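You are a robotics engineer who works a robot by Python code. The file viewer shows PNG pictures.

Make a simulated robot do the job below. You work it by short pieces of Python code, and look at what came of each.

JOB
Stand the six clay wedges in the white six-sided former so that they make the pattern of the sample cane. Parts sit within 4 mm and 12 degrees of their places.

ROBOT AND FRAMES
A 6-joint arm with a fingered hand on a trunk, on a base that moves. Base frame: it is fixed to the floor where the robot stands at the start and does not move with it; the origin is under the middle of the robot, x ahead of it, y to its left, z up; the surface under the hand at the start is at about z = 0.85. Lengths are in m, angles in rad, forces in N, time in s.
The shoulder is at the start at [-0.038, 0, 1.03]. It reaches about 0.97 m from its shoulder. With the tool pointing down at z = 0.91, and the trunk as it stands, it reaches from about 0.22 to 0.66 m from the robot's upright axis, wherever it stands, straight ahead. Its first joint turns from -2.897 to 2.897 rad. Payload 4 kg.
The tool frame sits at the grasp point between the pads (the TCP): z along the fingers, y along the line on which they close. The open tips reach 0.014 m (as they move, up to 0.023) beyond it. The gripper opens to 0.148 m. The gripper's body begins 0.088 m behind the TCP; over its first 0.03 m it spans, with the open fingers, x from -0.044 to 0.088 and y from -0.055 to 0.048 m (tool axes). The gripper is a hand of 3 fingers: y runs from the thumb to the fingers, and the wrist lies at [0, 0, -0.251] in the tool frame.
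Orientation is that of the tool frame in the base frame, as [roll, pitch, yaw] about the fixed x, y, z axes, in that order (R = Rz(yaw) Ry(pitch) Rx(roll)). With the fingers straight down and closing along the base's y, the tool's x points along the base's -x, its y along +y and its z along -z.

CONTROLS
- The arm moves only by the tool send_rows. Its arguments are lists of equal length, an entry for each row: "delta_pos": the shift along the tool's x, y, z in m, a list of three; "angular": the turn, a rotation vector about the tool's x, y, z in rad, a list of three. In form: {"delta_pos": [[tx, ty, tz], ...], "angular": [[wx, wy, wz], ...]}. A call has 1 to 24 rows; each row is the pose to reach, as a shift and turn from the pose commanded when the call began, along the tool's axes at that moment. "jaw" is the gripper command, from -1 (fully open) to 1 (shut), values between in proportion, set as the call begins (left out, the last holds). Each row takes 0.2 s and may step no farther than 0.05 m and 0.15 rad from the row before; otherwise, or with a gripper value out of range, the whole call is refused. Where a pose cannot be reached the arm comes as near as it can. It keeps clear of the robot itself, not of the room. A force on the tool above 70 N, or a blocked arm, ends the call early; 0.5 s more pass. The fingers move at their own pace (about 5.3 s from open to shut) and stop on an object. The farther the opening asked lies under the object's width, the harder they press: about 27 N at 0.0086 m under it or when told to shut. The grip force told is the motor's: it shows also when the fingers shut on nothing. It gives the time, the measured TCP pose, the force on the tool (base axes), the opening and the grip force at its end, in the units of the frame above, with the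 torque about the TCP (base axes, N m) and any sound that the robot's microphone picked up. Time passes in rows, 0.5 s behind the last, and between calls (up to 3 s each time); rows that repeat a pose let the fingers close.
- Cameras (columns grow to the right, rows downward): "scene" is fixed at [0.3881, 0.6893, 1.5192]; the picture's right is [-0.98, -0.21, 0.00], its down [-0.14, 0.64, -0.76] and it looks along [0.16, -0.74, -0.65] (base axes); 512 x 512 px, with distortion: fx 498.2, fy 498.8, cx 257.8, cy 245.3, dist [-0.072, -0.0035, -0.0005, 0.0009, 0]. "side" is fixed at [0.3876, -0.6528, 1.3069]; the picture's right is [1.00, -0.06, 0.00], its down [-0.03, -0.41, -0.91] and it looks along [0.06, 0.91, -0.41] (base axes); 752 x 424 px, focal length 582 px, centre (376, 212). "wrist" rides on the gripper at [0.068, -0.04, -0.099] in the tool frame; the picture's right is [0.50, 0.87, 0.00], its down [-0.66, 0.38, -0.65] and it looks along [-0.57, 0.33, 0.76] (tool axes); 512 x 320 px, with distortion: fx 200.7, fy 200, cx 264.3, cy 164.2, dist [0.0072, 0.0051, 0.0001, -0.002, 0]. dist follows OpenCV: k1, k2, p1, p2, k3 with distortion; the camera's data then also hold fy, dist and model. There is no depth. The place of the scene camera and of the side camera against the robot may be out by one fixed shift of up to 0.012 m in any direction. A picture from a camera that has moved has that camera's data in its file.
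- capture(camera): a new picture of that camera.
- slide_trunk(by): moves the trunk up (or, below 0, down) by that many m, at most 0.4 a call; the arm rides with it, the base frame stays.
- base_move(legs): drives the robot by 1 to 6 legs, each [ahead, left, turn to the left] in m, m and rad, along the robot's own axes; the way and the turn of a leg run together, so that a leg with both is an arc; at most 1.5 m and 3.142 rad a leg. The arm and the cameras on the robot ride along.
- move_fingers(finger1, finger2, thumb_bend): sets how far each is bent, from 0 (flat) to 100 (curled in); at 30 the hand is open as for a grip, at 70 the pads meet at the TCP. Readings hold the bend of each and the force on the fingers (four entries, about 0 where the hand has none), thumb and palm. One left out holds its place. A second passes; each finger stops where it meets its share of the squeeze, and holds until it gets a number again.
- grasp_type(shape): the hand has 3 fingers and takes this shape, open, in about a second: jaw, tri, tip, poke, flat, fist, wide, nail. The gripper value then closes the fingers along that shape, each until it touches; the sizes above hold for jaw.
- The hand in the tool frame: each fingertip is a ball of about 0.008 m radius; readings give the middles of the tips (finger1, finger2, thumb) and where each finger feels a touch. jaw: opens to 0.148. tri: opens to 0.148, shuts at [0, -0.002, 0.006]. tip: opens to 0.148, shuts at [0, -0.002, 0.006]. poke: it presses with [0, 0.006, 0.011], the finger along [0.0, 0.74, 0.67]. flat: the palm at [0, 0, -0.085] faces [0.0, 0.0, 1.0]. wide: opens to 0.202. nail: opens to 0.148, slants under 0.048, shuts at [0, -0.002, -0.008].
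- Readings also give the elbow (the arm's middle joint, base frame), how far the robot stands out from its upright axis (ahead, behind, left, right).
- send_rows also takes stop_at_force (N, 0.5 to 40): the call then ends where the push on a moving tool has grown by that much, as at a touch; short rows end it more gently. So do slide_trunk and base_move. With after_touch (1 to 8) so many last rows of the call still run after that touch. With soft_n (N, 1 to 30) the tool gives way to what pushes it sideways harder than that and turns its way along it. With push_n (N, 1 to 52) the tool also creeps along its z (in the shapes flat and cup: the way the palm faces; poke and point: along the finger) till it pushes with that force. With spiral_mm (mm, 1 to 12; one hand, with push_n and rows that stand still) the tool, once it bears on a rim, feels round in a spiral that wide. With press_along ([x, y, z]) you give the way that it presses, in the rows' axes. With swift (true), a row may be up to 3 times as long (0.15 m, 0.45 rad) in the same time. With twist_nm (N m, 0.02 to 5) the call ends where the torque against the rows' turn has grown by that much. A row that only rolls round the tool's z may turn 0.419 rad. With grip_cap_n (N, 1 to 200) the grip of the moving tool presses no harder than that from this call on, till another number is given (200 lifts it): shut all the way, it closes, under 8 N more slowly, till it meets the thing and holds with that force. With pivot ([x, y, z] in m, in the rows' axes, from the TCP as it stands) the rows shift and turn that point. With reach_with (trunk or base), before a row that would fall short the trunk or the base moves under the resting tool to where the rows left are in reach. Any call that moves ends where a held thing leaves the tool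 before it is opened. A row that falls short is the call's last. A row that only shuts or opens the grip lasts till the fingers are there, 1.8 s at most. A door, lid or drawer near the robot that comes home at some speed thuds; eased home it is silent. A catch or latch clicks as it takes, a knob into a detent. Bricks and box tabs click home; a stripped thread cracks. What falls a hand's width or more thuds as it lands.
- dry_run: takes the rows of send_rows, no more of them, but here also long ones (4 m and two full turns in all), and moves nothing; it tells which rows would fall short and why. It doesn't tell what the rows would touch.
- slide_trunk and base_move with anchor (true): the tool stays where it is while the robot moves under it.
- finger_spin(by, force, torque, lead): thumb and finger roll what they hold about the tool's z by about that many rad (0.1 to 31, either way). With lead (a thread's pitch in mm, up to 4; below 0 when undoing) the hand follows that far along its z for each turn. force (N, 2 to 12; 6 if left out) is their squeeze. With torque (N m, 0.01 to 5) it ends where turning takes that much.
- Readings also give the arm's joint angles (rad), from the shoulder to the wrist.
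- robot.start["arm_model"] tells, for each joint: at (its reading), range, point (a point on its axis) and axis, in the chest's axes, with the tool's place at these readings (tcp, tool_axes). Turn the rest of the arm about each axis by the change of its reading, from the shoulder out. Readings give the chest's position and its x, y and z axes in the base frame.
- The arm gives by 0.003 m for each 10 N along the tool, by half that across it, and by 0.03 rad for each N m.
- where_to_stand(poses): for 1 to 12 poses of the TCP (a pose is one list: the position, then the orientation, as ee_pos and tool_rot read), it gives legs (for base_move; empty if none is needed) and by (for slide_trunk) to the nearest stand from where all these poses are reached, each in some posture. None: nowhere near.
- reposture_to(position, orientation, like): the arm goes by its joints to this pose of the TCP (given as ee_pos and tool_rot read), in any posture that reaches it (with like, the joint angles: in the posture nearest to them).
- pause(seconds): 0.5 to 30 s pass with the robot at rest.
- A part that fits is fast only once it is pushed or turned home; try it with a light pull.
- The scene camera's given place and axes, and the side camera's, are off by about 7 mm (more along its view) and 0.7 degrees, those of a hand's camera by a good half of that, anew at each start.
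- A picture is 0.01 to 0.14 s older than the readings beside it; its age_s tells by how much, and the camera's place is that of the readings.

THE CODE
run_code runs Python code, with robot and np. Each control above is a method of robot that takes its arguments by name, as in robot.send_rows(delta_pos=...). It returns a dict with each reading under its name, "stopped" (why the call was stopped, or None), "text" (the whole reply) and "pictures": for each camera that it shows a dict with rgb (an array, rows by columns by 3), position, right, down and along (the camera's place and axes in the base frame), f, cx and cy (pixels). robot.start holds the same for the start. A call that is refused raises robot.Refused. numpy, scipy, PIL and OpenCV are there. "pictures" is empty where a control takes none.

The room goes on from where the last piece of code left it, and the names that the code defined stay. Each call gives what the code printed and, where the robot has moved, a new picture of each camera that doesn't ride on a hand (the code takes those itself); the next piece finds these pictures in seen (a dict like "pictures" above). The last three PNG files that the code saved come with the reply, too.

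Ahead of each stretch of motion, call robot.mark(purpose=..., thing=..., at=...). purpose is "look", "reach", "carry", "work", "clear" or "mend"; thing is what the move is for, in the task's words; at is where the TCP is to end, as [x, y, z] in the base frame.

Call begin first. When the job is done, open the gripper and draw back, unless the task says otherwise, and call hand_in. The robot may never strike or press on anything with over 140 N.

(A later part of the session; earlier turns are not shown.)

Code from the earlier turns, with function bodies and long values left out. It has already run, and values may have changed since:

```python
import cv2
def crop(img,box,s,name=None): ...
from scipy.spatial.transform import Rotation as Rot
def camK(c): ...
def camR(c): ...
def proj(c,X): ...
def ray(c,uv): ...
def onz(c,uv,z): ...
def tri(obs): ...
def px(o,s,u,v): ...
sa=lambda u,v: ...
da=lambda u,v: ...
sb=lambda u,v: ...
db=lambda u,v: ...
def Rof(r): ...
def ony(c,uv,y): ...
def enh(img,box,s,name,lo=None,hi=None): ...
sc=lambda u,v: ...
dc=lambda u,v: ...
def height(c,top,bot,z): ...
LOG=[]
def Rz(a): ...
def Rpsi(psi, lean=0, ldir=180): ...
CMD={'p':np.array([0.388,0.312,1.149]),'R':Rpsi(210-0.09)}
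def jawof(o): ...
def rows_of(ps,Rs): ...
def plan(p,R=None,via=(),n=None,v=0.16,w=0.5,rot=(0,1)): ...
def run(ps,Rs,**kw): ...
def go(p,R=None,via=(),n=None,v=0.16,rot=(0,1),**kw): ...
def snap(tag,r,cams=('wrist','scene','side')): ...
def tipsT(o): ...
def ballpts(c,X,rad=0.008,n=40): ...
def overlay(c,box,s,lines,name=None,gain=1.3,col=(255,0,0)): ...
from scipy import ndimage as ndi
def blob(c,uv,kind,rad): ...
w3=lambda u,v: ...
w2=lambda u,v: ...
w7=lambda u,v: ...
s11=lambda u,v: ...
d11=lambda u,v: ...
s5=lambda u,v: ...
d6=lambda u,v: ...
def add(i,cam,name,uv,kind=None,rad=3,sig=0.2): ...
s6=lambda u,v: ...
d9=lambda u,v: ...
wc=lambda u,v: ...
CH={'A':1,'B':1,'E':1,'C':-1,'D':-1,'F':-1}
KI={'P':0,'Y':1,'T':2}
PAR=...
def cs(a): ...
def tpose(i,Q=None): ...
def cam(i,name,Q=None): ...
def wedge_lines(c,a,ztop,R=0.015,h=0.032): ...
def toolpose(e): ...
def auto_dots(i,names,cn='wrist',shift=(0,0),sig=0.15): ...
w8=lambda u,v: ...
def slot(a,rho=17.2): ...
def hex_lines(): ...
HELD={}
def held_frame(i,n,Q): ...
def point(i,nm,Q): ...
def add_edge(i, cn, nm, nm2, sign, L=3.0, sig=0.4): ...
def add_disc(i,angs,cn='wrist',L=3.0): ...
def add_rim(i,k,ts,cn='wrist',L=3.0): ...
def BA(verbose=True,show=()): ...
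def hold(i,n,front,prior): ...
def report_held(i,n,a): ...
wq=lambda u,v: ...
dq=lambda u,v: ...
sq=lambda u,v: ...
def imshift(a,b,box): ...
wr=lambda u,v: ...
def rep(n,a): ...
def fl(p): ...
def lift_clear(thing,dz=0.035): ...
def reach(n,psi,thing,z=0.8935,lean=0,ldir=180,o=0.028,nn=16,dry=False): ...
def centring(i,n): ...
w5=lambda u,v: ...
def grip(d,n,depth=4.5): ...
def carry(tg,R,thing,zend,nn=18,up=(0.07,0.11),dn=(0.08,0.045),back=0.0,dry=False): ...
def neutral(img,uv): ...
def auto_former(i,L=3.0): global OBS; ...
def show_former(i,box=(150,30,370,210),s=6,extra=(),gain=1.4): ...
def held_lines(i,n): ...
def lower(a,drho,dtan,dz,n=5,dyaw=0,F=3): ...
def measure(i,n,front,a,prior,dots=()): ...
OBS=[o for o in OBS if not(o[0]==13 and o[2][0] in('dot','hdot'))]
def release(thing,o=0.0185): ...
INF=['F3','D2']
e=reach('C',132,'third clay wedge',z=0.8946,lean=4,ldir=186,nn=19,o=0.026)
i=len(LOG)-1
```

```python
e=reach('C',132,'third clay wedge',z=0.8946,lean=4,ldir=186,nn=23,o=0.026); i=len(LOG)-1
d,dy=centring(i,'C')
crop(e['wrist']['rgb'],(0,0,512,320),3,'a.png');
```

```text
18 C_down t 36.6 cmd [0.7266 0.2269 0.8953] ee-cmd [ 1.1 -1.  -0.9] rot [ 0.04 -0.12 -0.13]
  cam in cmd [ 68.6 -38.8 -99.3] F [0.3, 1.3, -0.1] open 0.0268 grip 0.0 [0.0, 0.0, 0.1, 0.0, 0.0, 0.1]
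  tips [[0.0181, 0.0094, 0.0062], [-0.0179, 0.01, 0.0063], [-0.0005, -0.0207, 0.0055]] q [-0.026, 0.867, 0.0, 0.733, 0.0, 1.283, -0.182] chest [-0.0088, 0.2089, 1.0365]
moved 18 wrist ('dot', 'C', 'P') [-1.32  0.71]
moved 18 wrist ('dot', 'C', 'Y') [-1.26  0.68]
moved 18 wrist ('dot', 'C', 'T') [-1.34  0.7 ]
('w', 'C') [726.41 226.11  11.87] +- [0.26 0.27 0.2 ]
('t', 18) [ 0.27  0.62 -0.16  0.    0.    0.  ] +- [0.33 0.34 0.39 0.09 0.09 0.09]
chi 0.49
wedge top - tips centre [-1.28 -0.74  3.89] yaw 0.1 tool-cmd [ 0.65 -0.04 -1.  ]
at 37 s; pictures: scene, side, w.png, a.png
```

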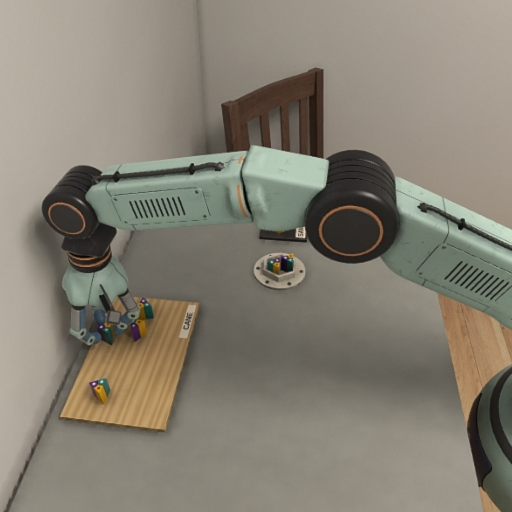

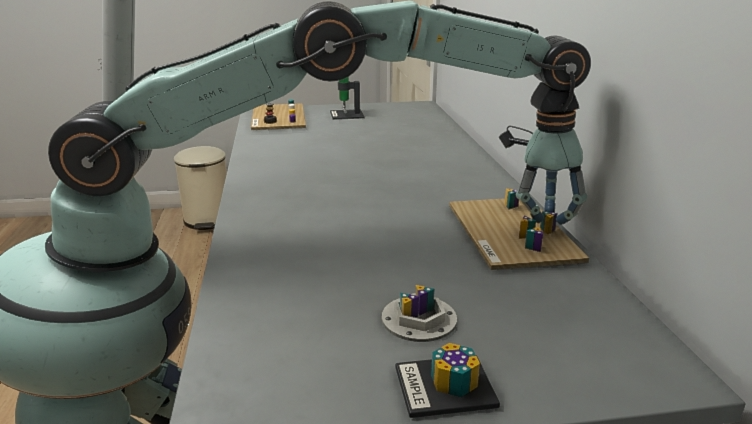

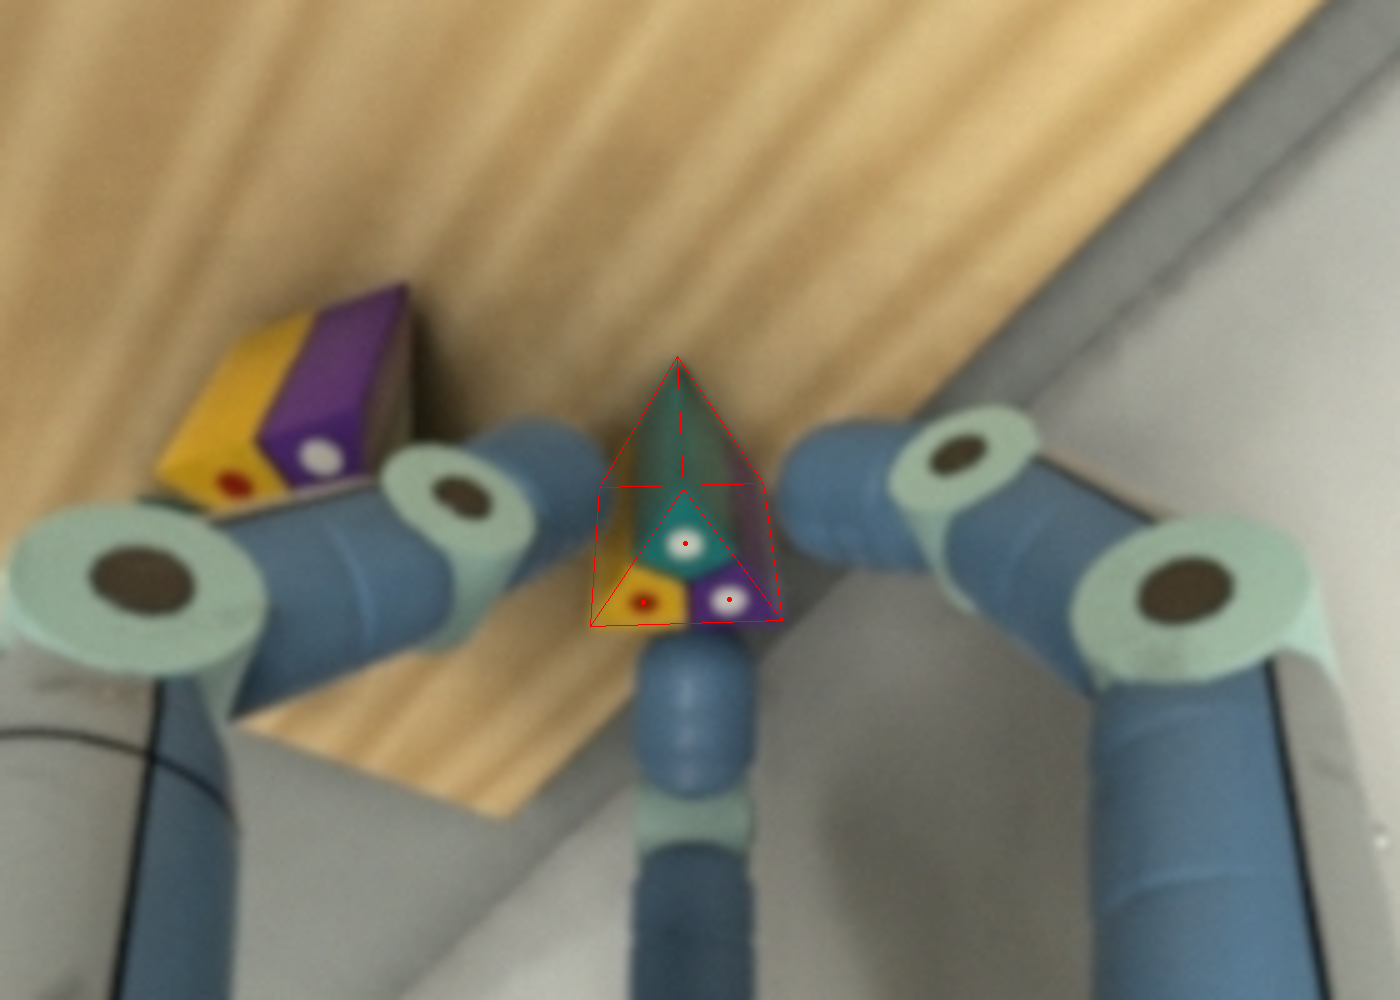

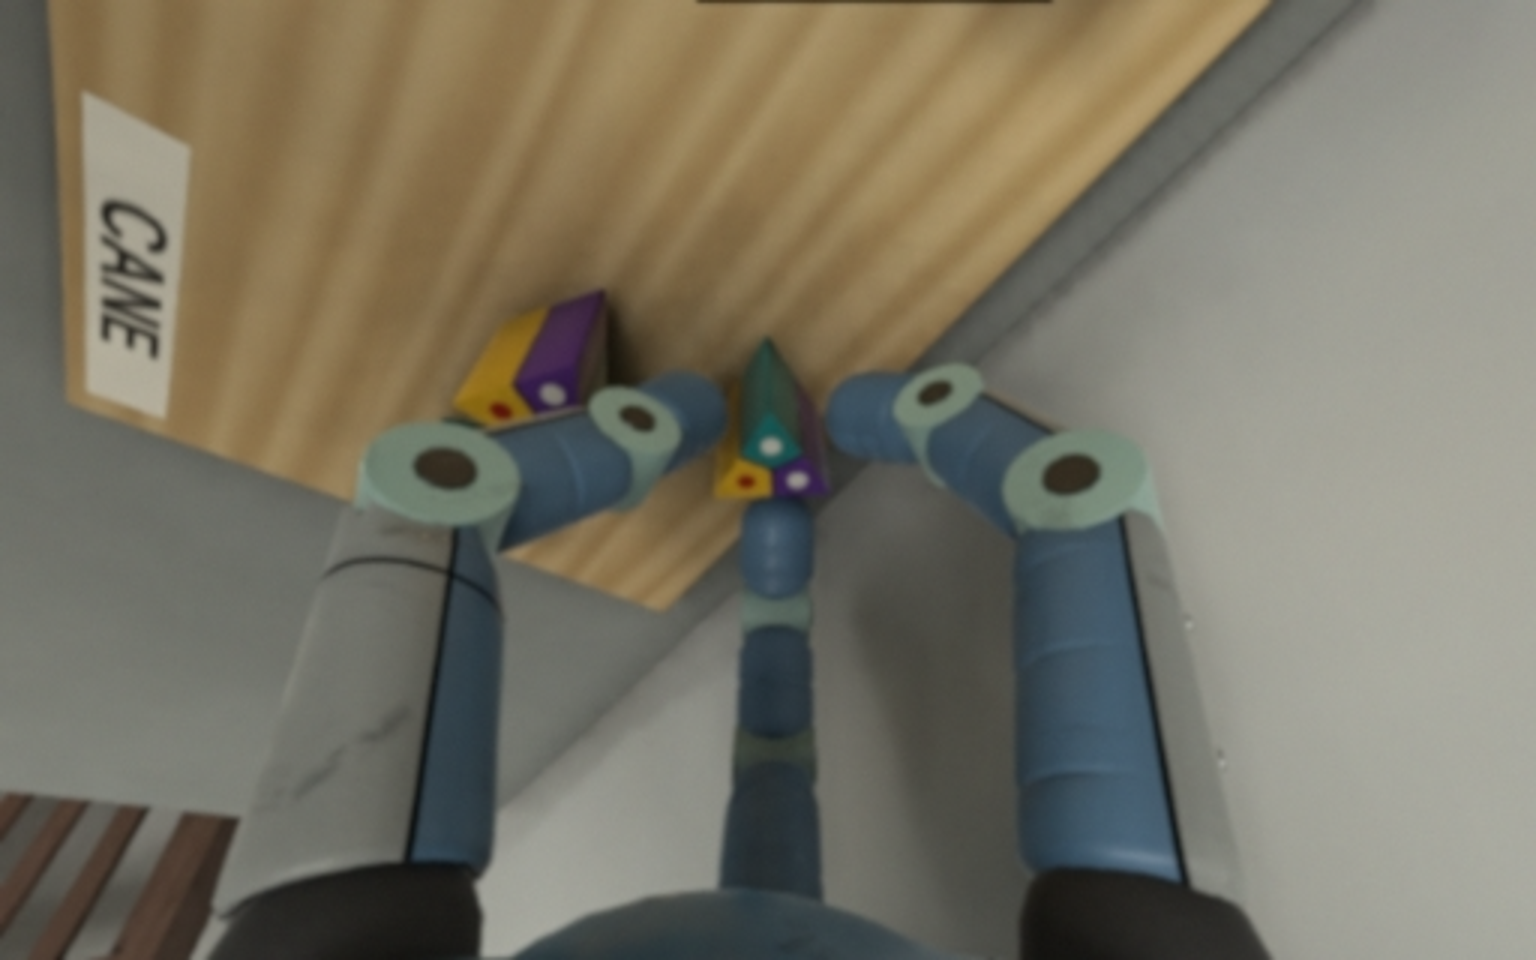

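```python
auto_dots(18,['BP','BY'])
_pt2=point
def point(i,nm,Q):
    if nm[0]=='hedge': return (1-nm[4])*_pt2(i,('hcor',nm[1],nm[2],1),Q)+nm[4]*_pt2(i,('hcor',nm[1],nm[3],1),Q)
    return _pt2(i,nm,Q)
def bottom_edges(i,n,ts=(.1,.18,.26,.34),L=3.0):
    global OBS
    OBS=[o for o in OBS if not(o[0]==i and o[2][0]=='hedge')]
    f=HELD[n]; c=cam(i,'wrist'); I=c['rgb'].astype(float); G=I-I.mean(2,keepdims=True); res=[]
    for k in 'PYT':
        if k==f: continue
        for t in ts:
            nm=('hedge',n,f,k,t); a,b=proj(c,[point(i,nm,PAR),point(i,nm[:4]+(t+.02,),PAR)]); tt=(b-a)/np.linalg.norm(b-a); nn=np.array([-tt[1],tt[0]]); nn*=-np.sign(nn[1])
            s=np.arange(-L-2,L+2.01,0.1)
            Z=np.array([np.mean([ndi.map_coordinates(G[:,:,ch],[a[1]+s*nn[1]+q*tt[1],a[0]+s*nn[0]+q*tt[0]],order=1) for q in(-1,0,1)],0) for ch in range(3)])
            g=np.linalg.norm(ndi.gaussian_filter1d(Z,8,order=1,axis=1),axis=0); g[np.abs(s)>L]=0; j=np.argmax(g); res.append(round(s[j],1))
            if abs(s[j])<L-.15: OBS.append((i,'wrist',nm,a+s[j]*nn,0.6,nn))
    print('bottom edge offsets',res)
def prior_from(i,n,front):
    # pose in the tool of the wedge as it stood on the board, centred by the tips
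    p,R=tpose(i); w=PAR[('w',n)]; Rw=Rpsi(w[2]+120*CH[n]*KI[front]); c=p+R[:,2]*0.006; c[2]=PAR['geo'][0]*1e-3
    return np.r_[R.T@(c-p)*1e3,Rot.from_matrix(R.T@Rw).as_rotvec(degrees=True)]
i=grip(d*[.85,.85,1],'C',3.7)
auto_dots(i,['BP','BY']); BA(False); pc=prior_from(i,'C','T'); print(pc.round(2),(tpose(i)[0]+tpose(i)[1][:,2]*.006)*1e3)
hold(i,'C','T',pc); bottom_edges(i,'C'); BA(False,show=[('held','C')])
overlay(cam(i,'wrist'),(190,80,330,200),8,held_lines(i,'C'),'w.png',gain=1.5);
```

```text
19 C_grip t 37.7 cmd [0.7255 0.2262 0.8955] ee-cmd [ 0.5 -0.2 -0.7] rot [ 0.04 -0.12 -0.13]
  cam in cmd [  68.7  -39.6 -100.9] F [-0.5, -0.3, 0.0] open 0.0103 grip 5.2 [2.6, 2.9, 0.0, 0.1, 2.7, 0.0]
  tips [[0.0135, 0.0078, 0.0053], [-0.0114, 0.0073, 0.0058], [0.0004, -0.0135, 0.0056]] q [-0.026, 0.859, 0.0, 0.749, 0.0, 1.276, -0.182] chest [-0.0089, 0.2089, 1.0365]
[[0.0066, 0.0047, 0.0057], [-0.0074, 0.004, 0.0061], [-0.0005, -0.0077, 0.007]] [-0.01, -0.11, 0.63]
chi 0.49
[-0.02  0.21  3.05  4.04  0.42 -0.03] [725.85023584 225.98404191 889.14312339]
moved 19 wrist ('hdot', 'C', 'P') [ 1.35 -0.89]
moved 19 wrist ('hdot', 'C', 'Y') [ 1.39 -0.77]
moved 19 wrist ('hdot', 'C', 'T') [ 1.37 -0.89]
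bottom edge offsets [np.float64(1.3), np.float64(1.0), np.float64(1.4), np.float64(1.3), np.float64(-0.3), np.float64(-0.5), np.float64(-0.7), np.float64(-0.6)]
('held', 'C') [ 0.82  0.74  3.32  4.13  0.28 -0.38] +- [0.36 0.23 0.51 0.45 0.54 0.59]
chi 0.48
at 38 s; pictures: scene, side, w.png
```

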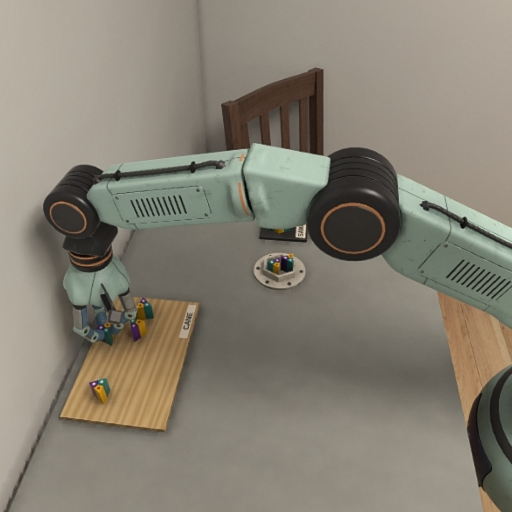

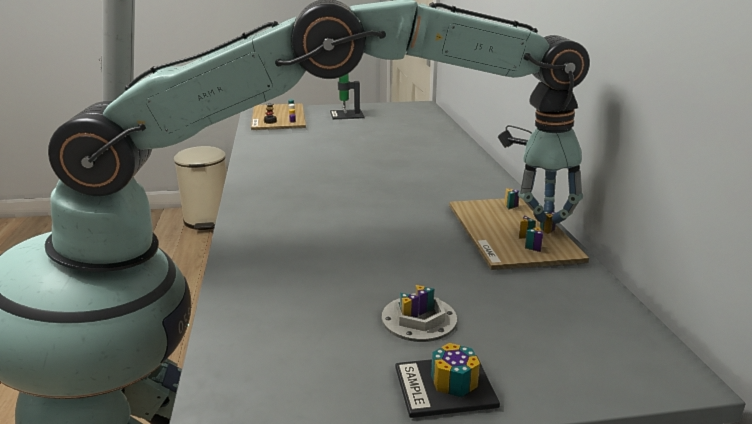

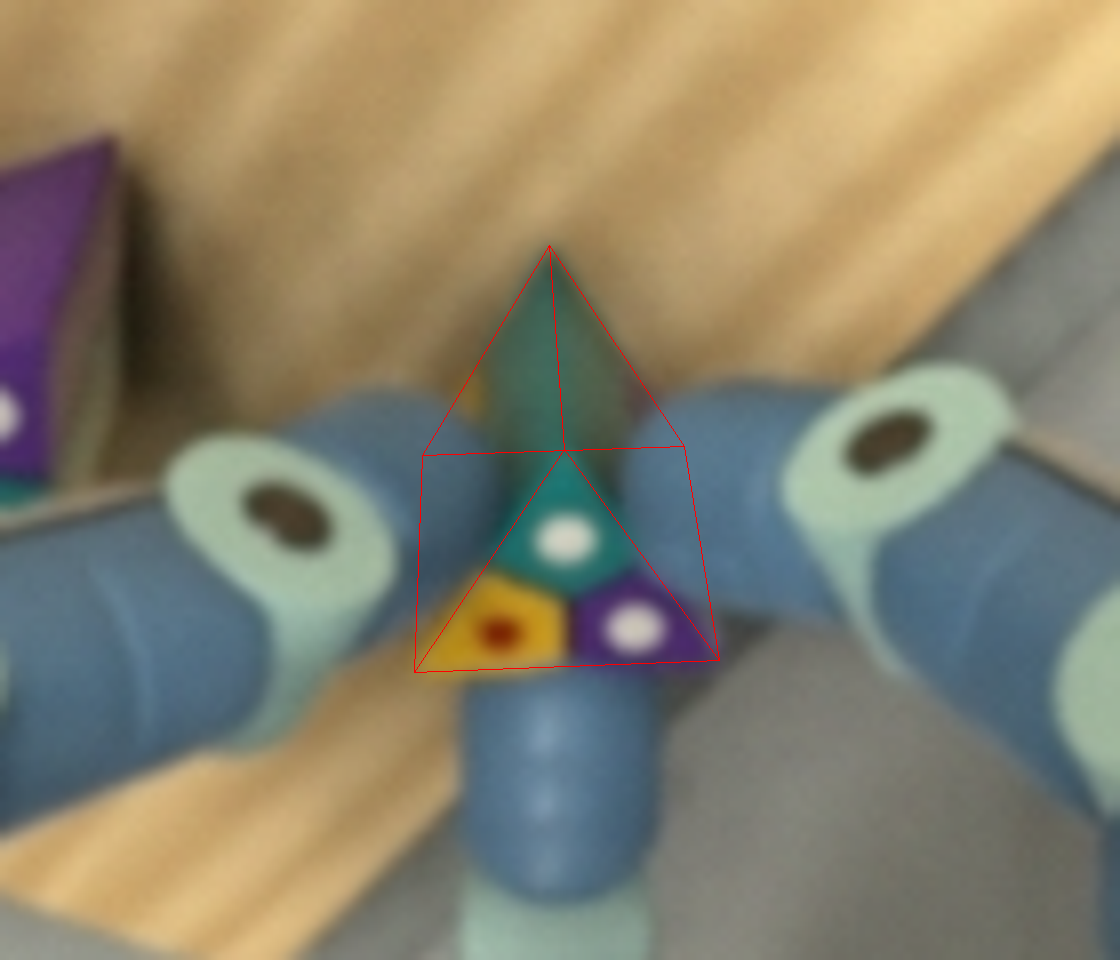

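```python
def tool_for(n,top,psi):
    d=PAR[('held',n)]; R=Rpsi(psi)@cv2.Rodrigues(np.radians(d[3:]))[0].T
    return np.array(top)-R@(d[:3]*1e-3),R
OFFH=np.array([-0.0006,-0.0002,-0.0007])
sp,a=slot(305,17.6); p,R=tool_for('C',sp+0.0005*cs(a+90)+[0,0,0.9045],a-60)
i=carry(p-OFFH,R,'third clay wedge',0.893,nn=23,up=(0.065,0.10),back=0.01)
def measure(i,n,front,a,prior,dots=(),edges=True):
    auto_former(i); hold(i,n,front,prior); BA(False); k=auto_former(i,2); auto_dots(i,dots)
    if edges: bottom_edges(i,n)
    BA(False,show=['hex',('held',n),('t',i)]); print('edges',k); out=report_held(i,n,a); show_former(i,extra=held_lines(i,n))
    overlay(cam(i,'side'),(380,255,470,345),10,held_lines(i,n)[1:2],'a.png');overlay(cam(i,'scene'),(240,220,320,300),11,held_lines(i,n)[1:2],'b.png'); return out
if i: measure(i,'Cb','T',305,PAR[('held','C')]);
```

```text
20 over t 42.7 cmd [ 0.4875 -0.0194  0.9085] ee-cmd [-0.9 -2.7  1.3] rot [-0.06 -0.07 -0.17]
  cam in cmd [  70.8  -40.3 -101.3] F [0.1, 0.2, -1.4] open 0.0131 grip 5.5 [4.5, 4.0, 0.0, 0.0, 4.2, 0.0]
  tips [[0.0119, 0.0076, 0.0048], [-0.0114, 0.0073, 0.0058], [0.0004, -0.0135, 0.0056]] q [0.503, 0.394, 0.0, 1.625, 0.147, 1.025, -2.758] chest [-0.0089, 0.209, 1.0365]
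moved 20 wrist ('hdot', 'Cb', 'P') [-0.78  1.1 ]
moved 20 wrist ('hdot', 'Cb', 'Y') [-0.85  0.78]
moved 20 wrist ('hdot', 'Cb', 'T') [-0.93  1.  ]
chi 0.48
bottom edge offsets [np.float64(1.0), np.float64(1.3), np.float64(1.3), np.float64(1.1), np.float64(0.3), np.float64(-0.1), np.float64(-0.0), np.float64(0.2)]
hex [475.12  -5.26  95.31  41.9  854.43  35.1   29.39 868.48] +- [0.19 0.23 0.11 0.09 0.37 0.29 0.07 0.36]
('held', 'Cb') [ 0.44  0.36  2.61  3.05  2.22 -0.5 ] +- [0.37 0.23 0.52 0.45 0.55 0.59]
('t', 20) [-0.01  0.76  0.64  0.02  0.01 -0.  ] +- [0.19 0.21 0.32 0.09 0.09 0.09]
chi 0.47
edges 24
top [486.2 -19.7 906.7] rho 18.19 tang 0.65
bot [485.  -19.9 874.7] rho 17.61 tang -0.41
yaw err 0.03 tool-cmd [-0.7  -0.52  0.79]
at 43 s; pictures: scene, side, w.png, a.png, b.png
```

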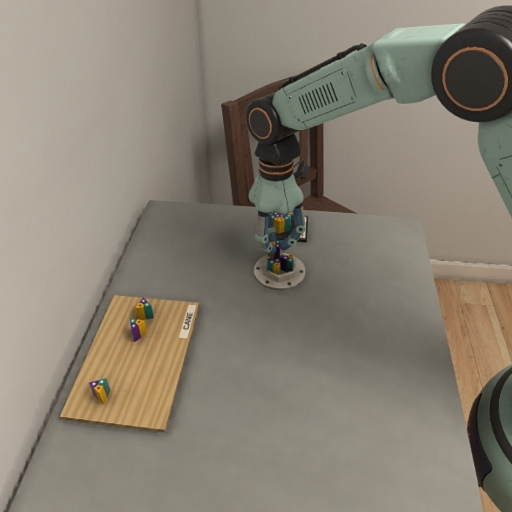

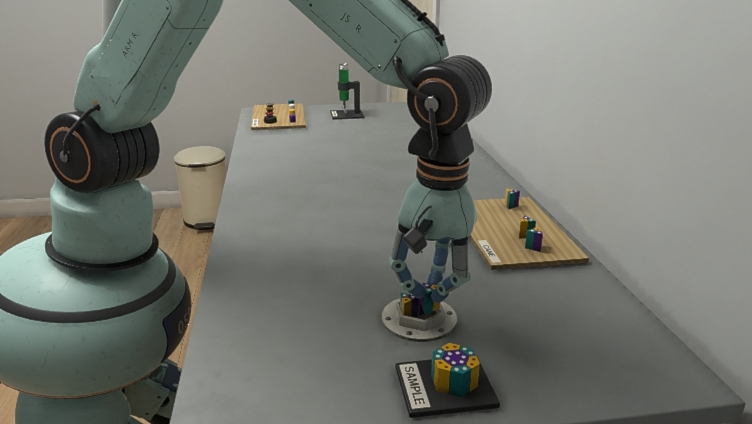

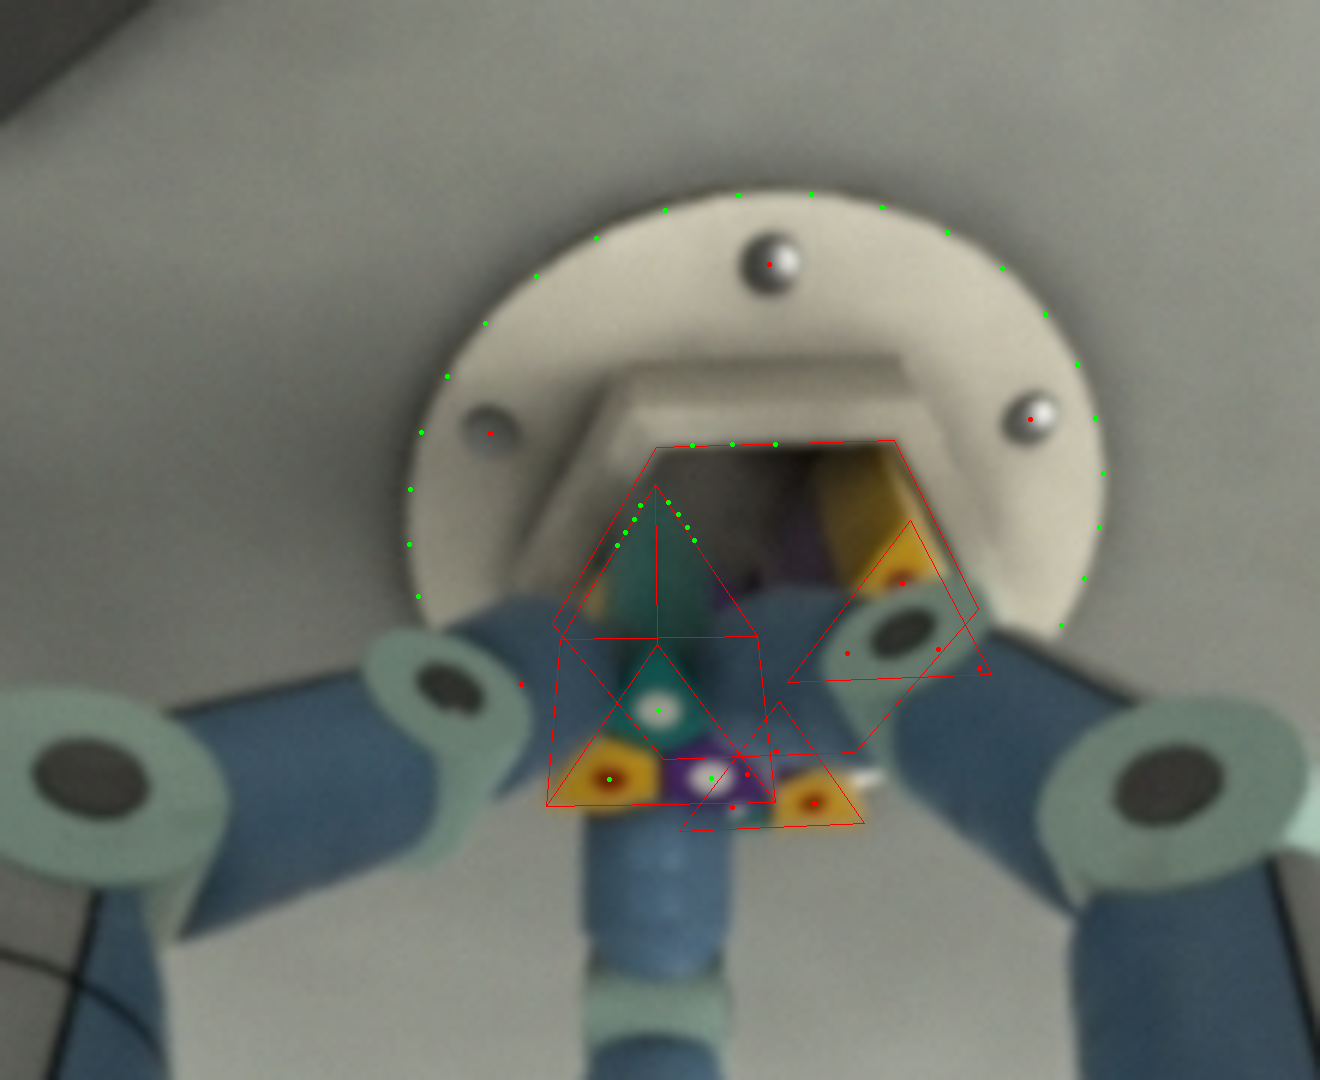

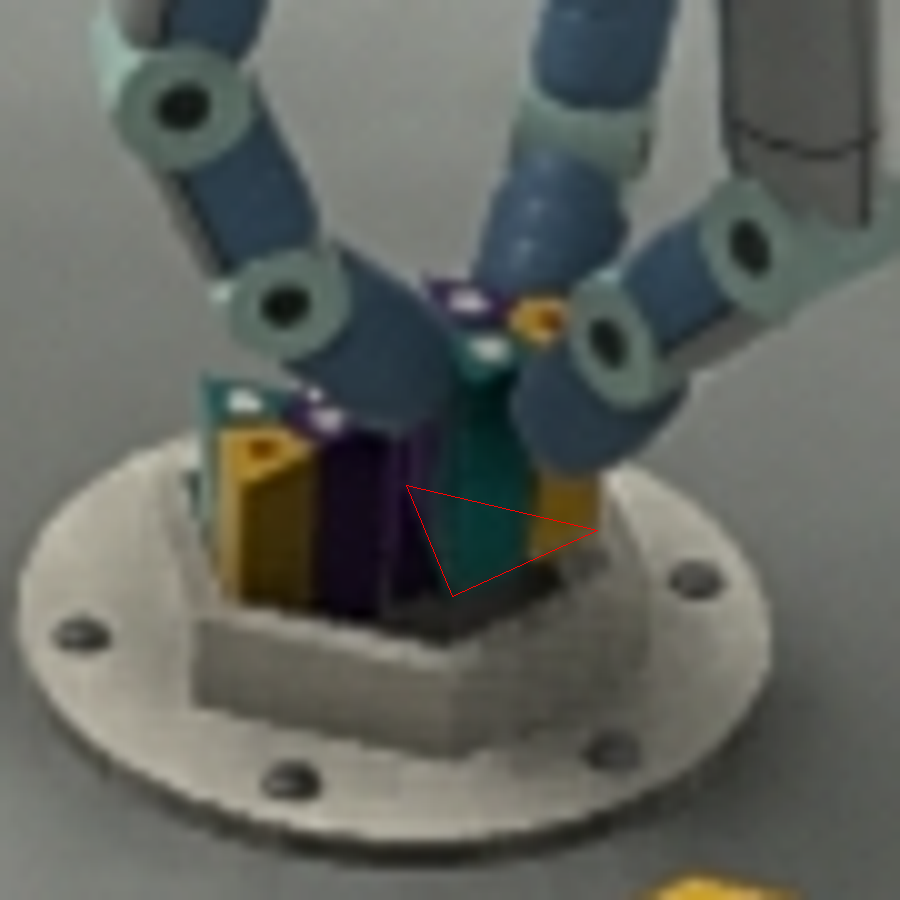

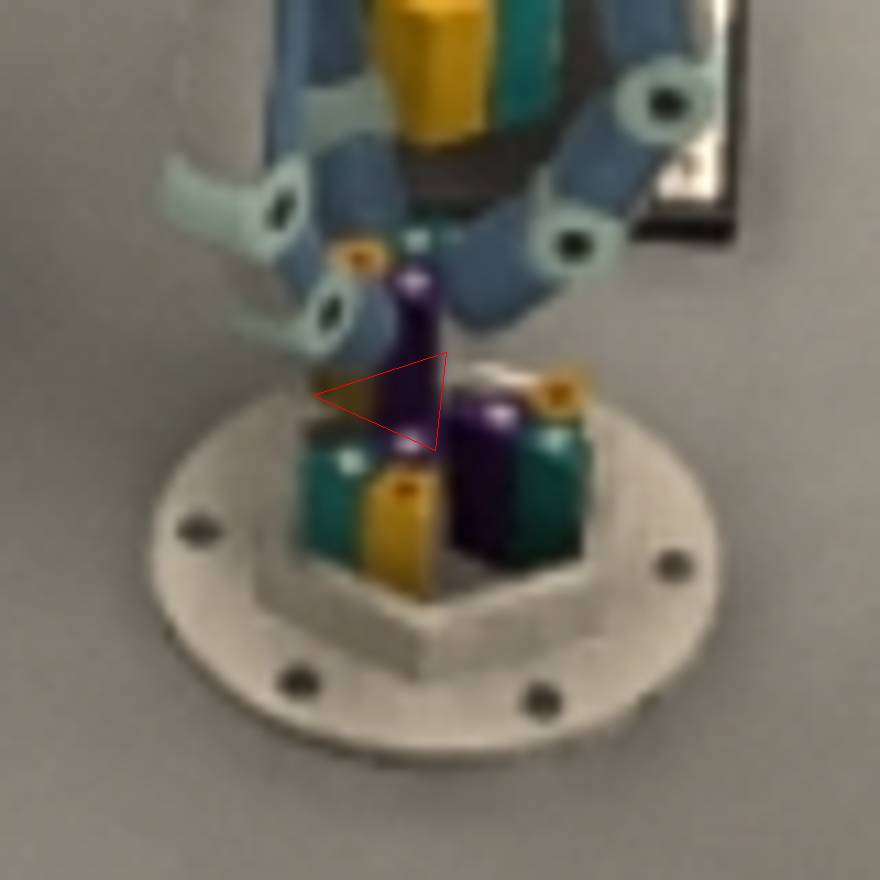

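```python
def insert(i,n,a,psi_off,way,rev=0.3,F=2.5):
    # way: list of (rho, tang, z of the wedge's top) in mm
    a=a+PAR['hex'][2]-95; pe,Re=tpose(i); off=(pe-CMD['p'])*(1-rev)+OFFH*rev; dR=CMD['R']@Re.T
    ps=[];Rs=[]
    for k,(rho,t,z) in enumerate(way):
        top=(np.r_[PAR['hex'][:2],z]+rho*cs(a)+t*cs(a+90))*1e-3; p,R=tool_for(n,top,a+psi_off); ps.append(p-off); Rs.append(dR@R)
    r=run(ps,Rs,stop_at_force=F); snap('ins',r); return len(LOG)-1
i=insert(20,'Cb',305,-60,[(16.8,.5,905.5),(16.7,.5,903),(16.7,.5,899.5),(16.9,.5,896),(17.3,.5,893.3),(17.4,.5,892.2)])
measure(i,'Cc','T',305,PAR[('held','Cb')],edges=False);
```

```text
21 ins t 44.3 cmd [ 0.4868 -0.019   0.8945] ee-cmd [-0.9 -1.7  0.4] rot [ 0.05 -0.03  0.02]
  cam in cmd [  70.   -39.2 -100.8] F [-0.8, 0.7, 0.1] open 0.0131 grip 4.6 [4.4, 4.2, 0.0, 0.0, 4.1, 0.0]
  tips [[0.0119, 0.0076, 0.0048], [-0.0114, 0.0073, 0.0058], [0.0004, -0.0135, 0.0056]] q [0.51, 0.396, 0.0, 1.674, 0.185, 0.949, -2.798] chest [-0.0089, 0.2089, 1.0365]
chi 0.47
hex [475.12  -5.32  95.31  41.91 854.36  35.1   29.4  868.42] +- [0.19 0.23 0.11 0.09 0.36 0.29 0.07 0.35]
('held', 'Cc') [ 0.45  0.36  2.58  2.52  1.93 -0.46] +- [0.41 0.25 0.55 0.96 0.92 0.61]
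('t', 21) [ 0.05  0.82  0.17  0.02 -0.   -0.  ] +- [0.18 0.2  0.3  0.09 0.09 0.09]
chi 0.47
edges 21
top [485.5 -18.6 891.9] rho 16.86 tang 0.83
bot [485.5 -18.2 859.9] rho 16.54 tang 1.00
yaw err 0.11 tool-cmd [-0.7   0.15 -0.02]
at 44 s; pictures: scene, side, w.png, a.png, b.png
```

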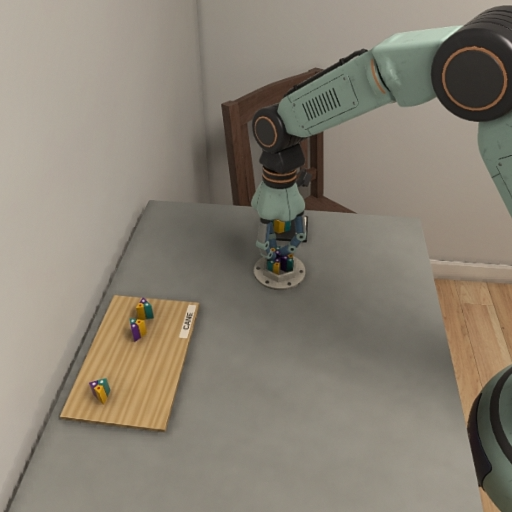

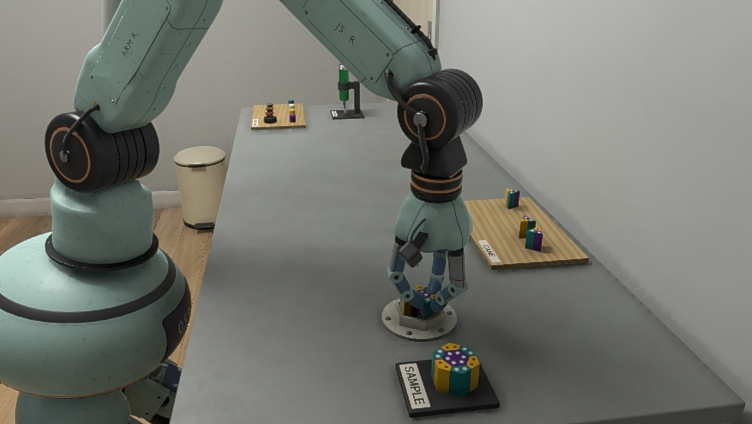

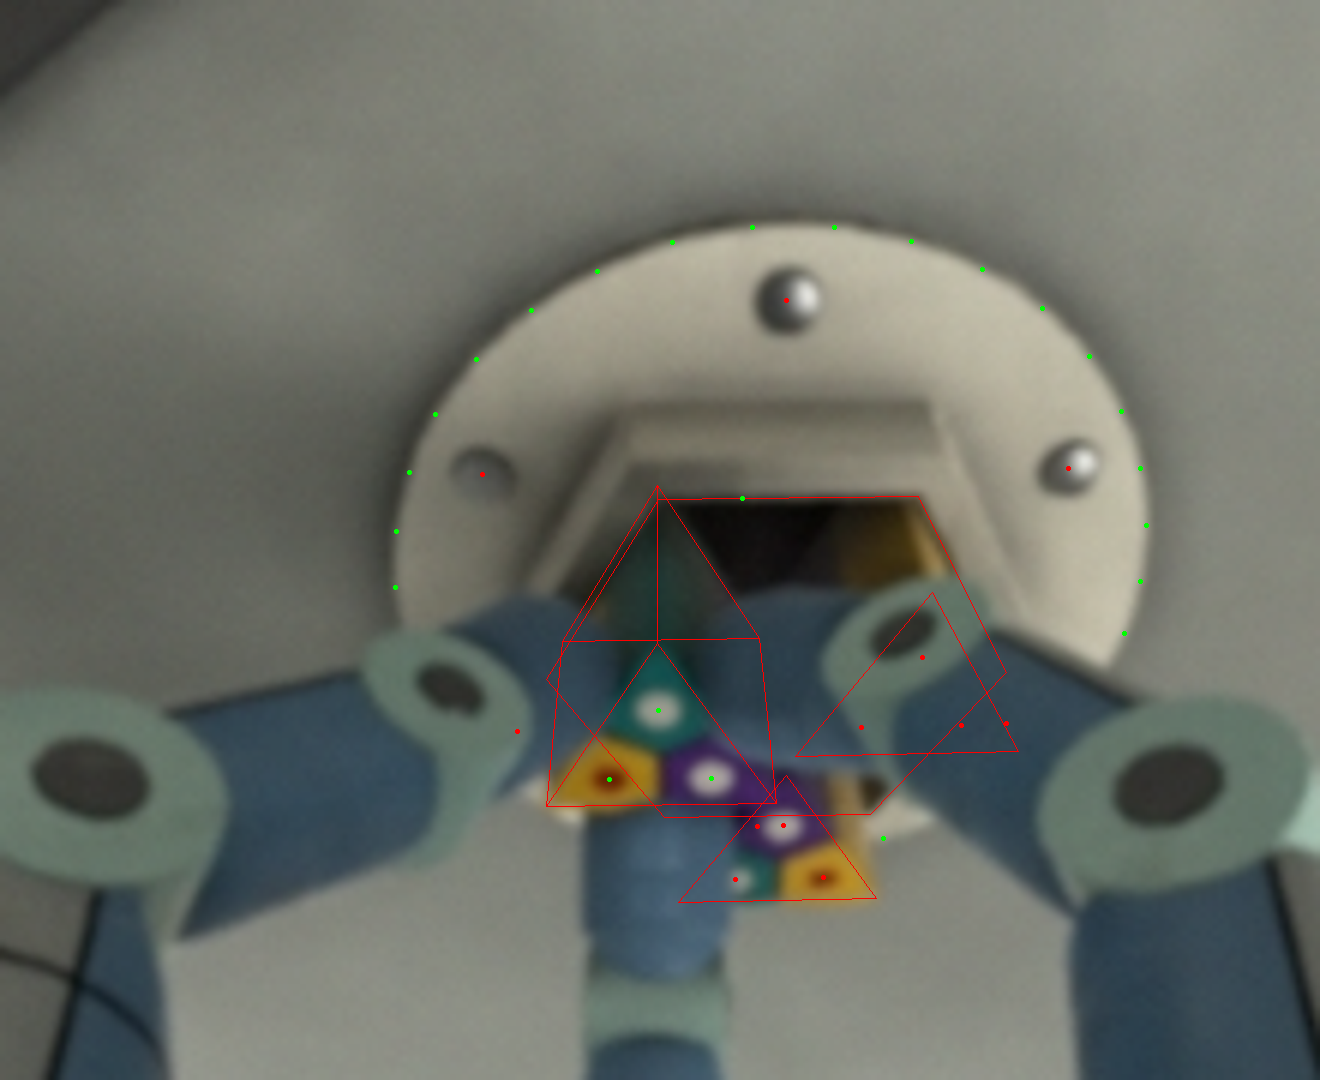

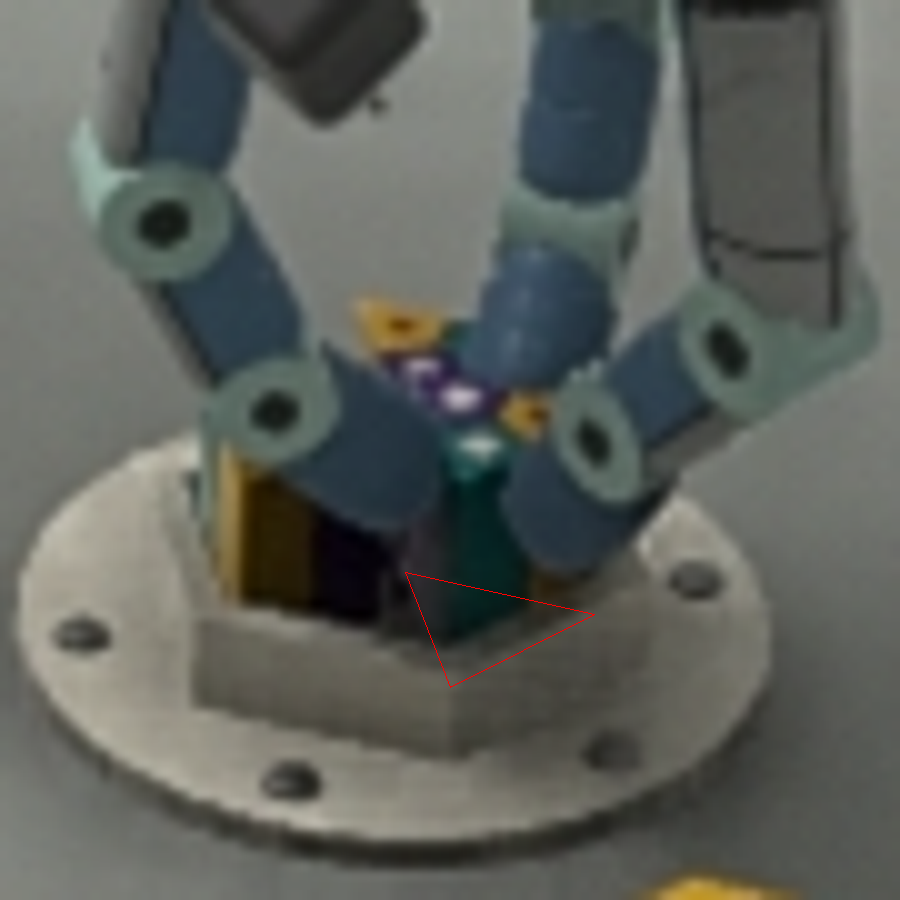

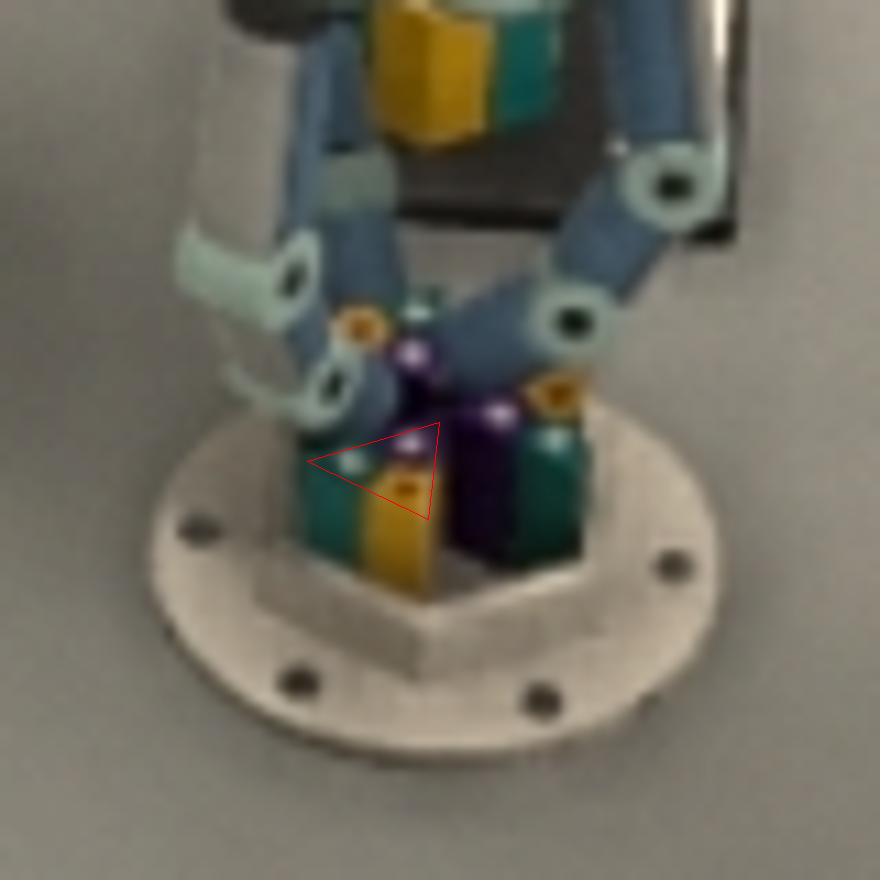

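```python
i=lower(305,0.6,-0.25,-0.3,n=1)
measure(i,'Cd','T',305,PAR[('held','Cb')],edges=False);
```

```text
22 low t 45.0 cmd [ 0.487  -0.0196  0.8942] ee-cmd [-0.1 -1.4  1.1] rot [-0.    0.14  0.08]
  cam in cmd [ 68.3 -39.8 -99.4] F [-1.0, 0.8, 0.4] open 0.0125 grip 5.2 [4.0, 3.8, 0.0, 0.0, 3.7, 0.0]
  tips [[0.0133, 0.0064, 0.0047], [-0.0114, 0.0073, 0.0058], [0.0004, -0.0135, 0.0056]] q [0.51, 0.4, 0.0, 1.669, 0.185, 0.953, -2.796] chest [-0.0089, 0.2089, 1.0365]
chi 0.46
hex [475.11  -5.37  95.31  41.92 854.29  35.11  29.41 868.35] +- [0.18 0.22 0.11 0.09 0.36 0.29 0.07 0.34]
('held', 'Cd') [ 0.76  0.18  2.56  1.65  1.63 -0.07] +- [0.41 0.25 0.55 0.99 0.94 0.61]
('t', 22) [ 0.15  0.65  0.43  0.02 -0.   -0.01] +- [0.17 0.2  0.29 0.09 0.09 0.09]
chi 0.46
edges 22
top [486.3 -19.5 891.7] rho 17.96 tang 0.94
bot [486.  -18.6 859.7] rho 17.12 tang 1.25
yaw err -0.25 tool-cmd [0.03 0.23 0.09]
at 45 s; pictures: scene, side, w.png, a.png, b.png
```

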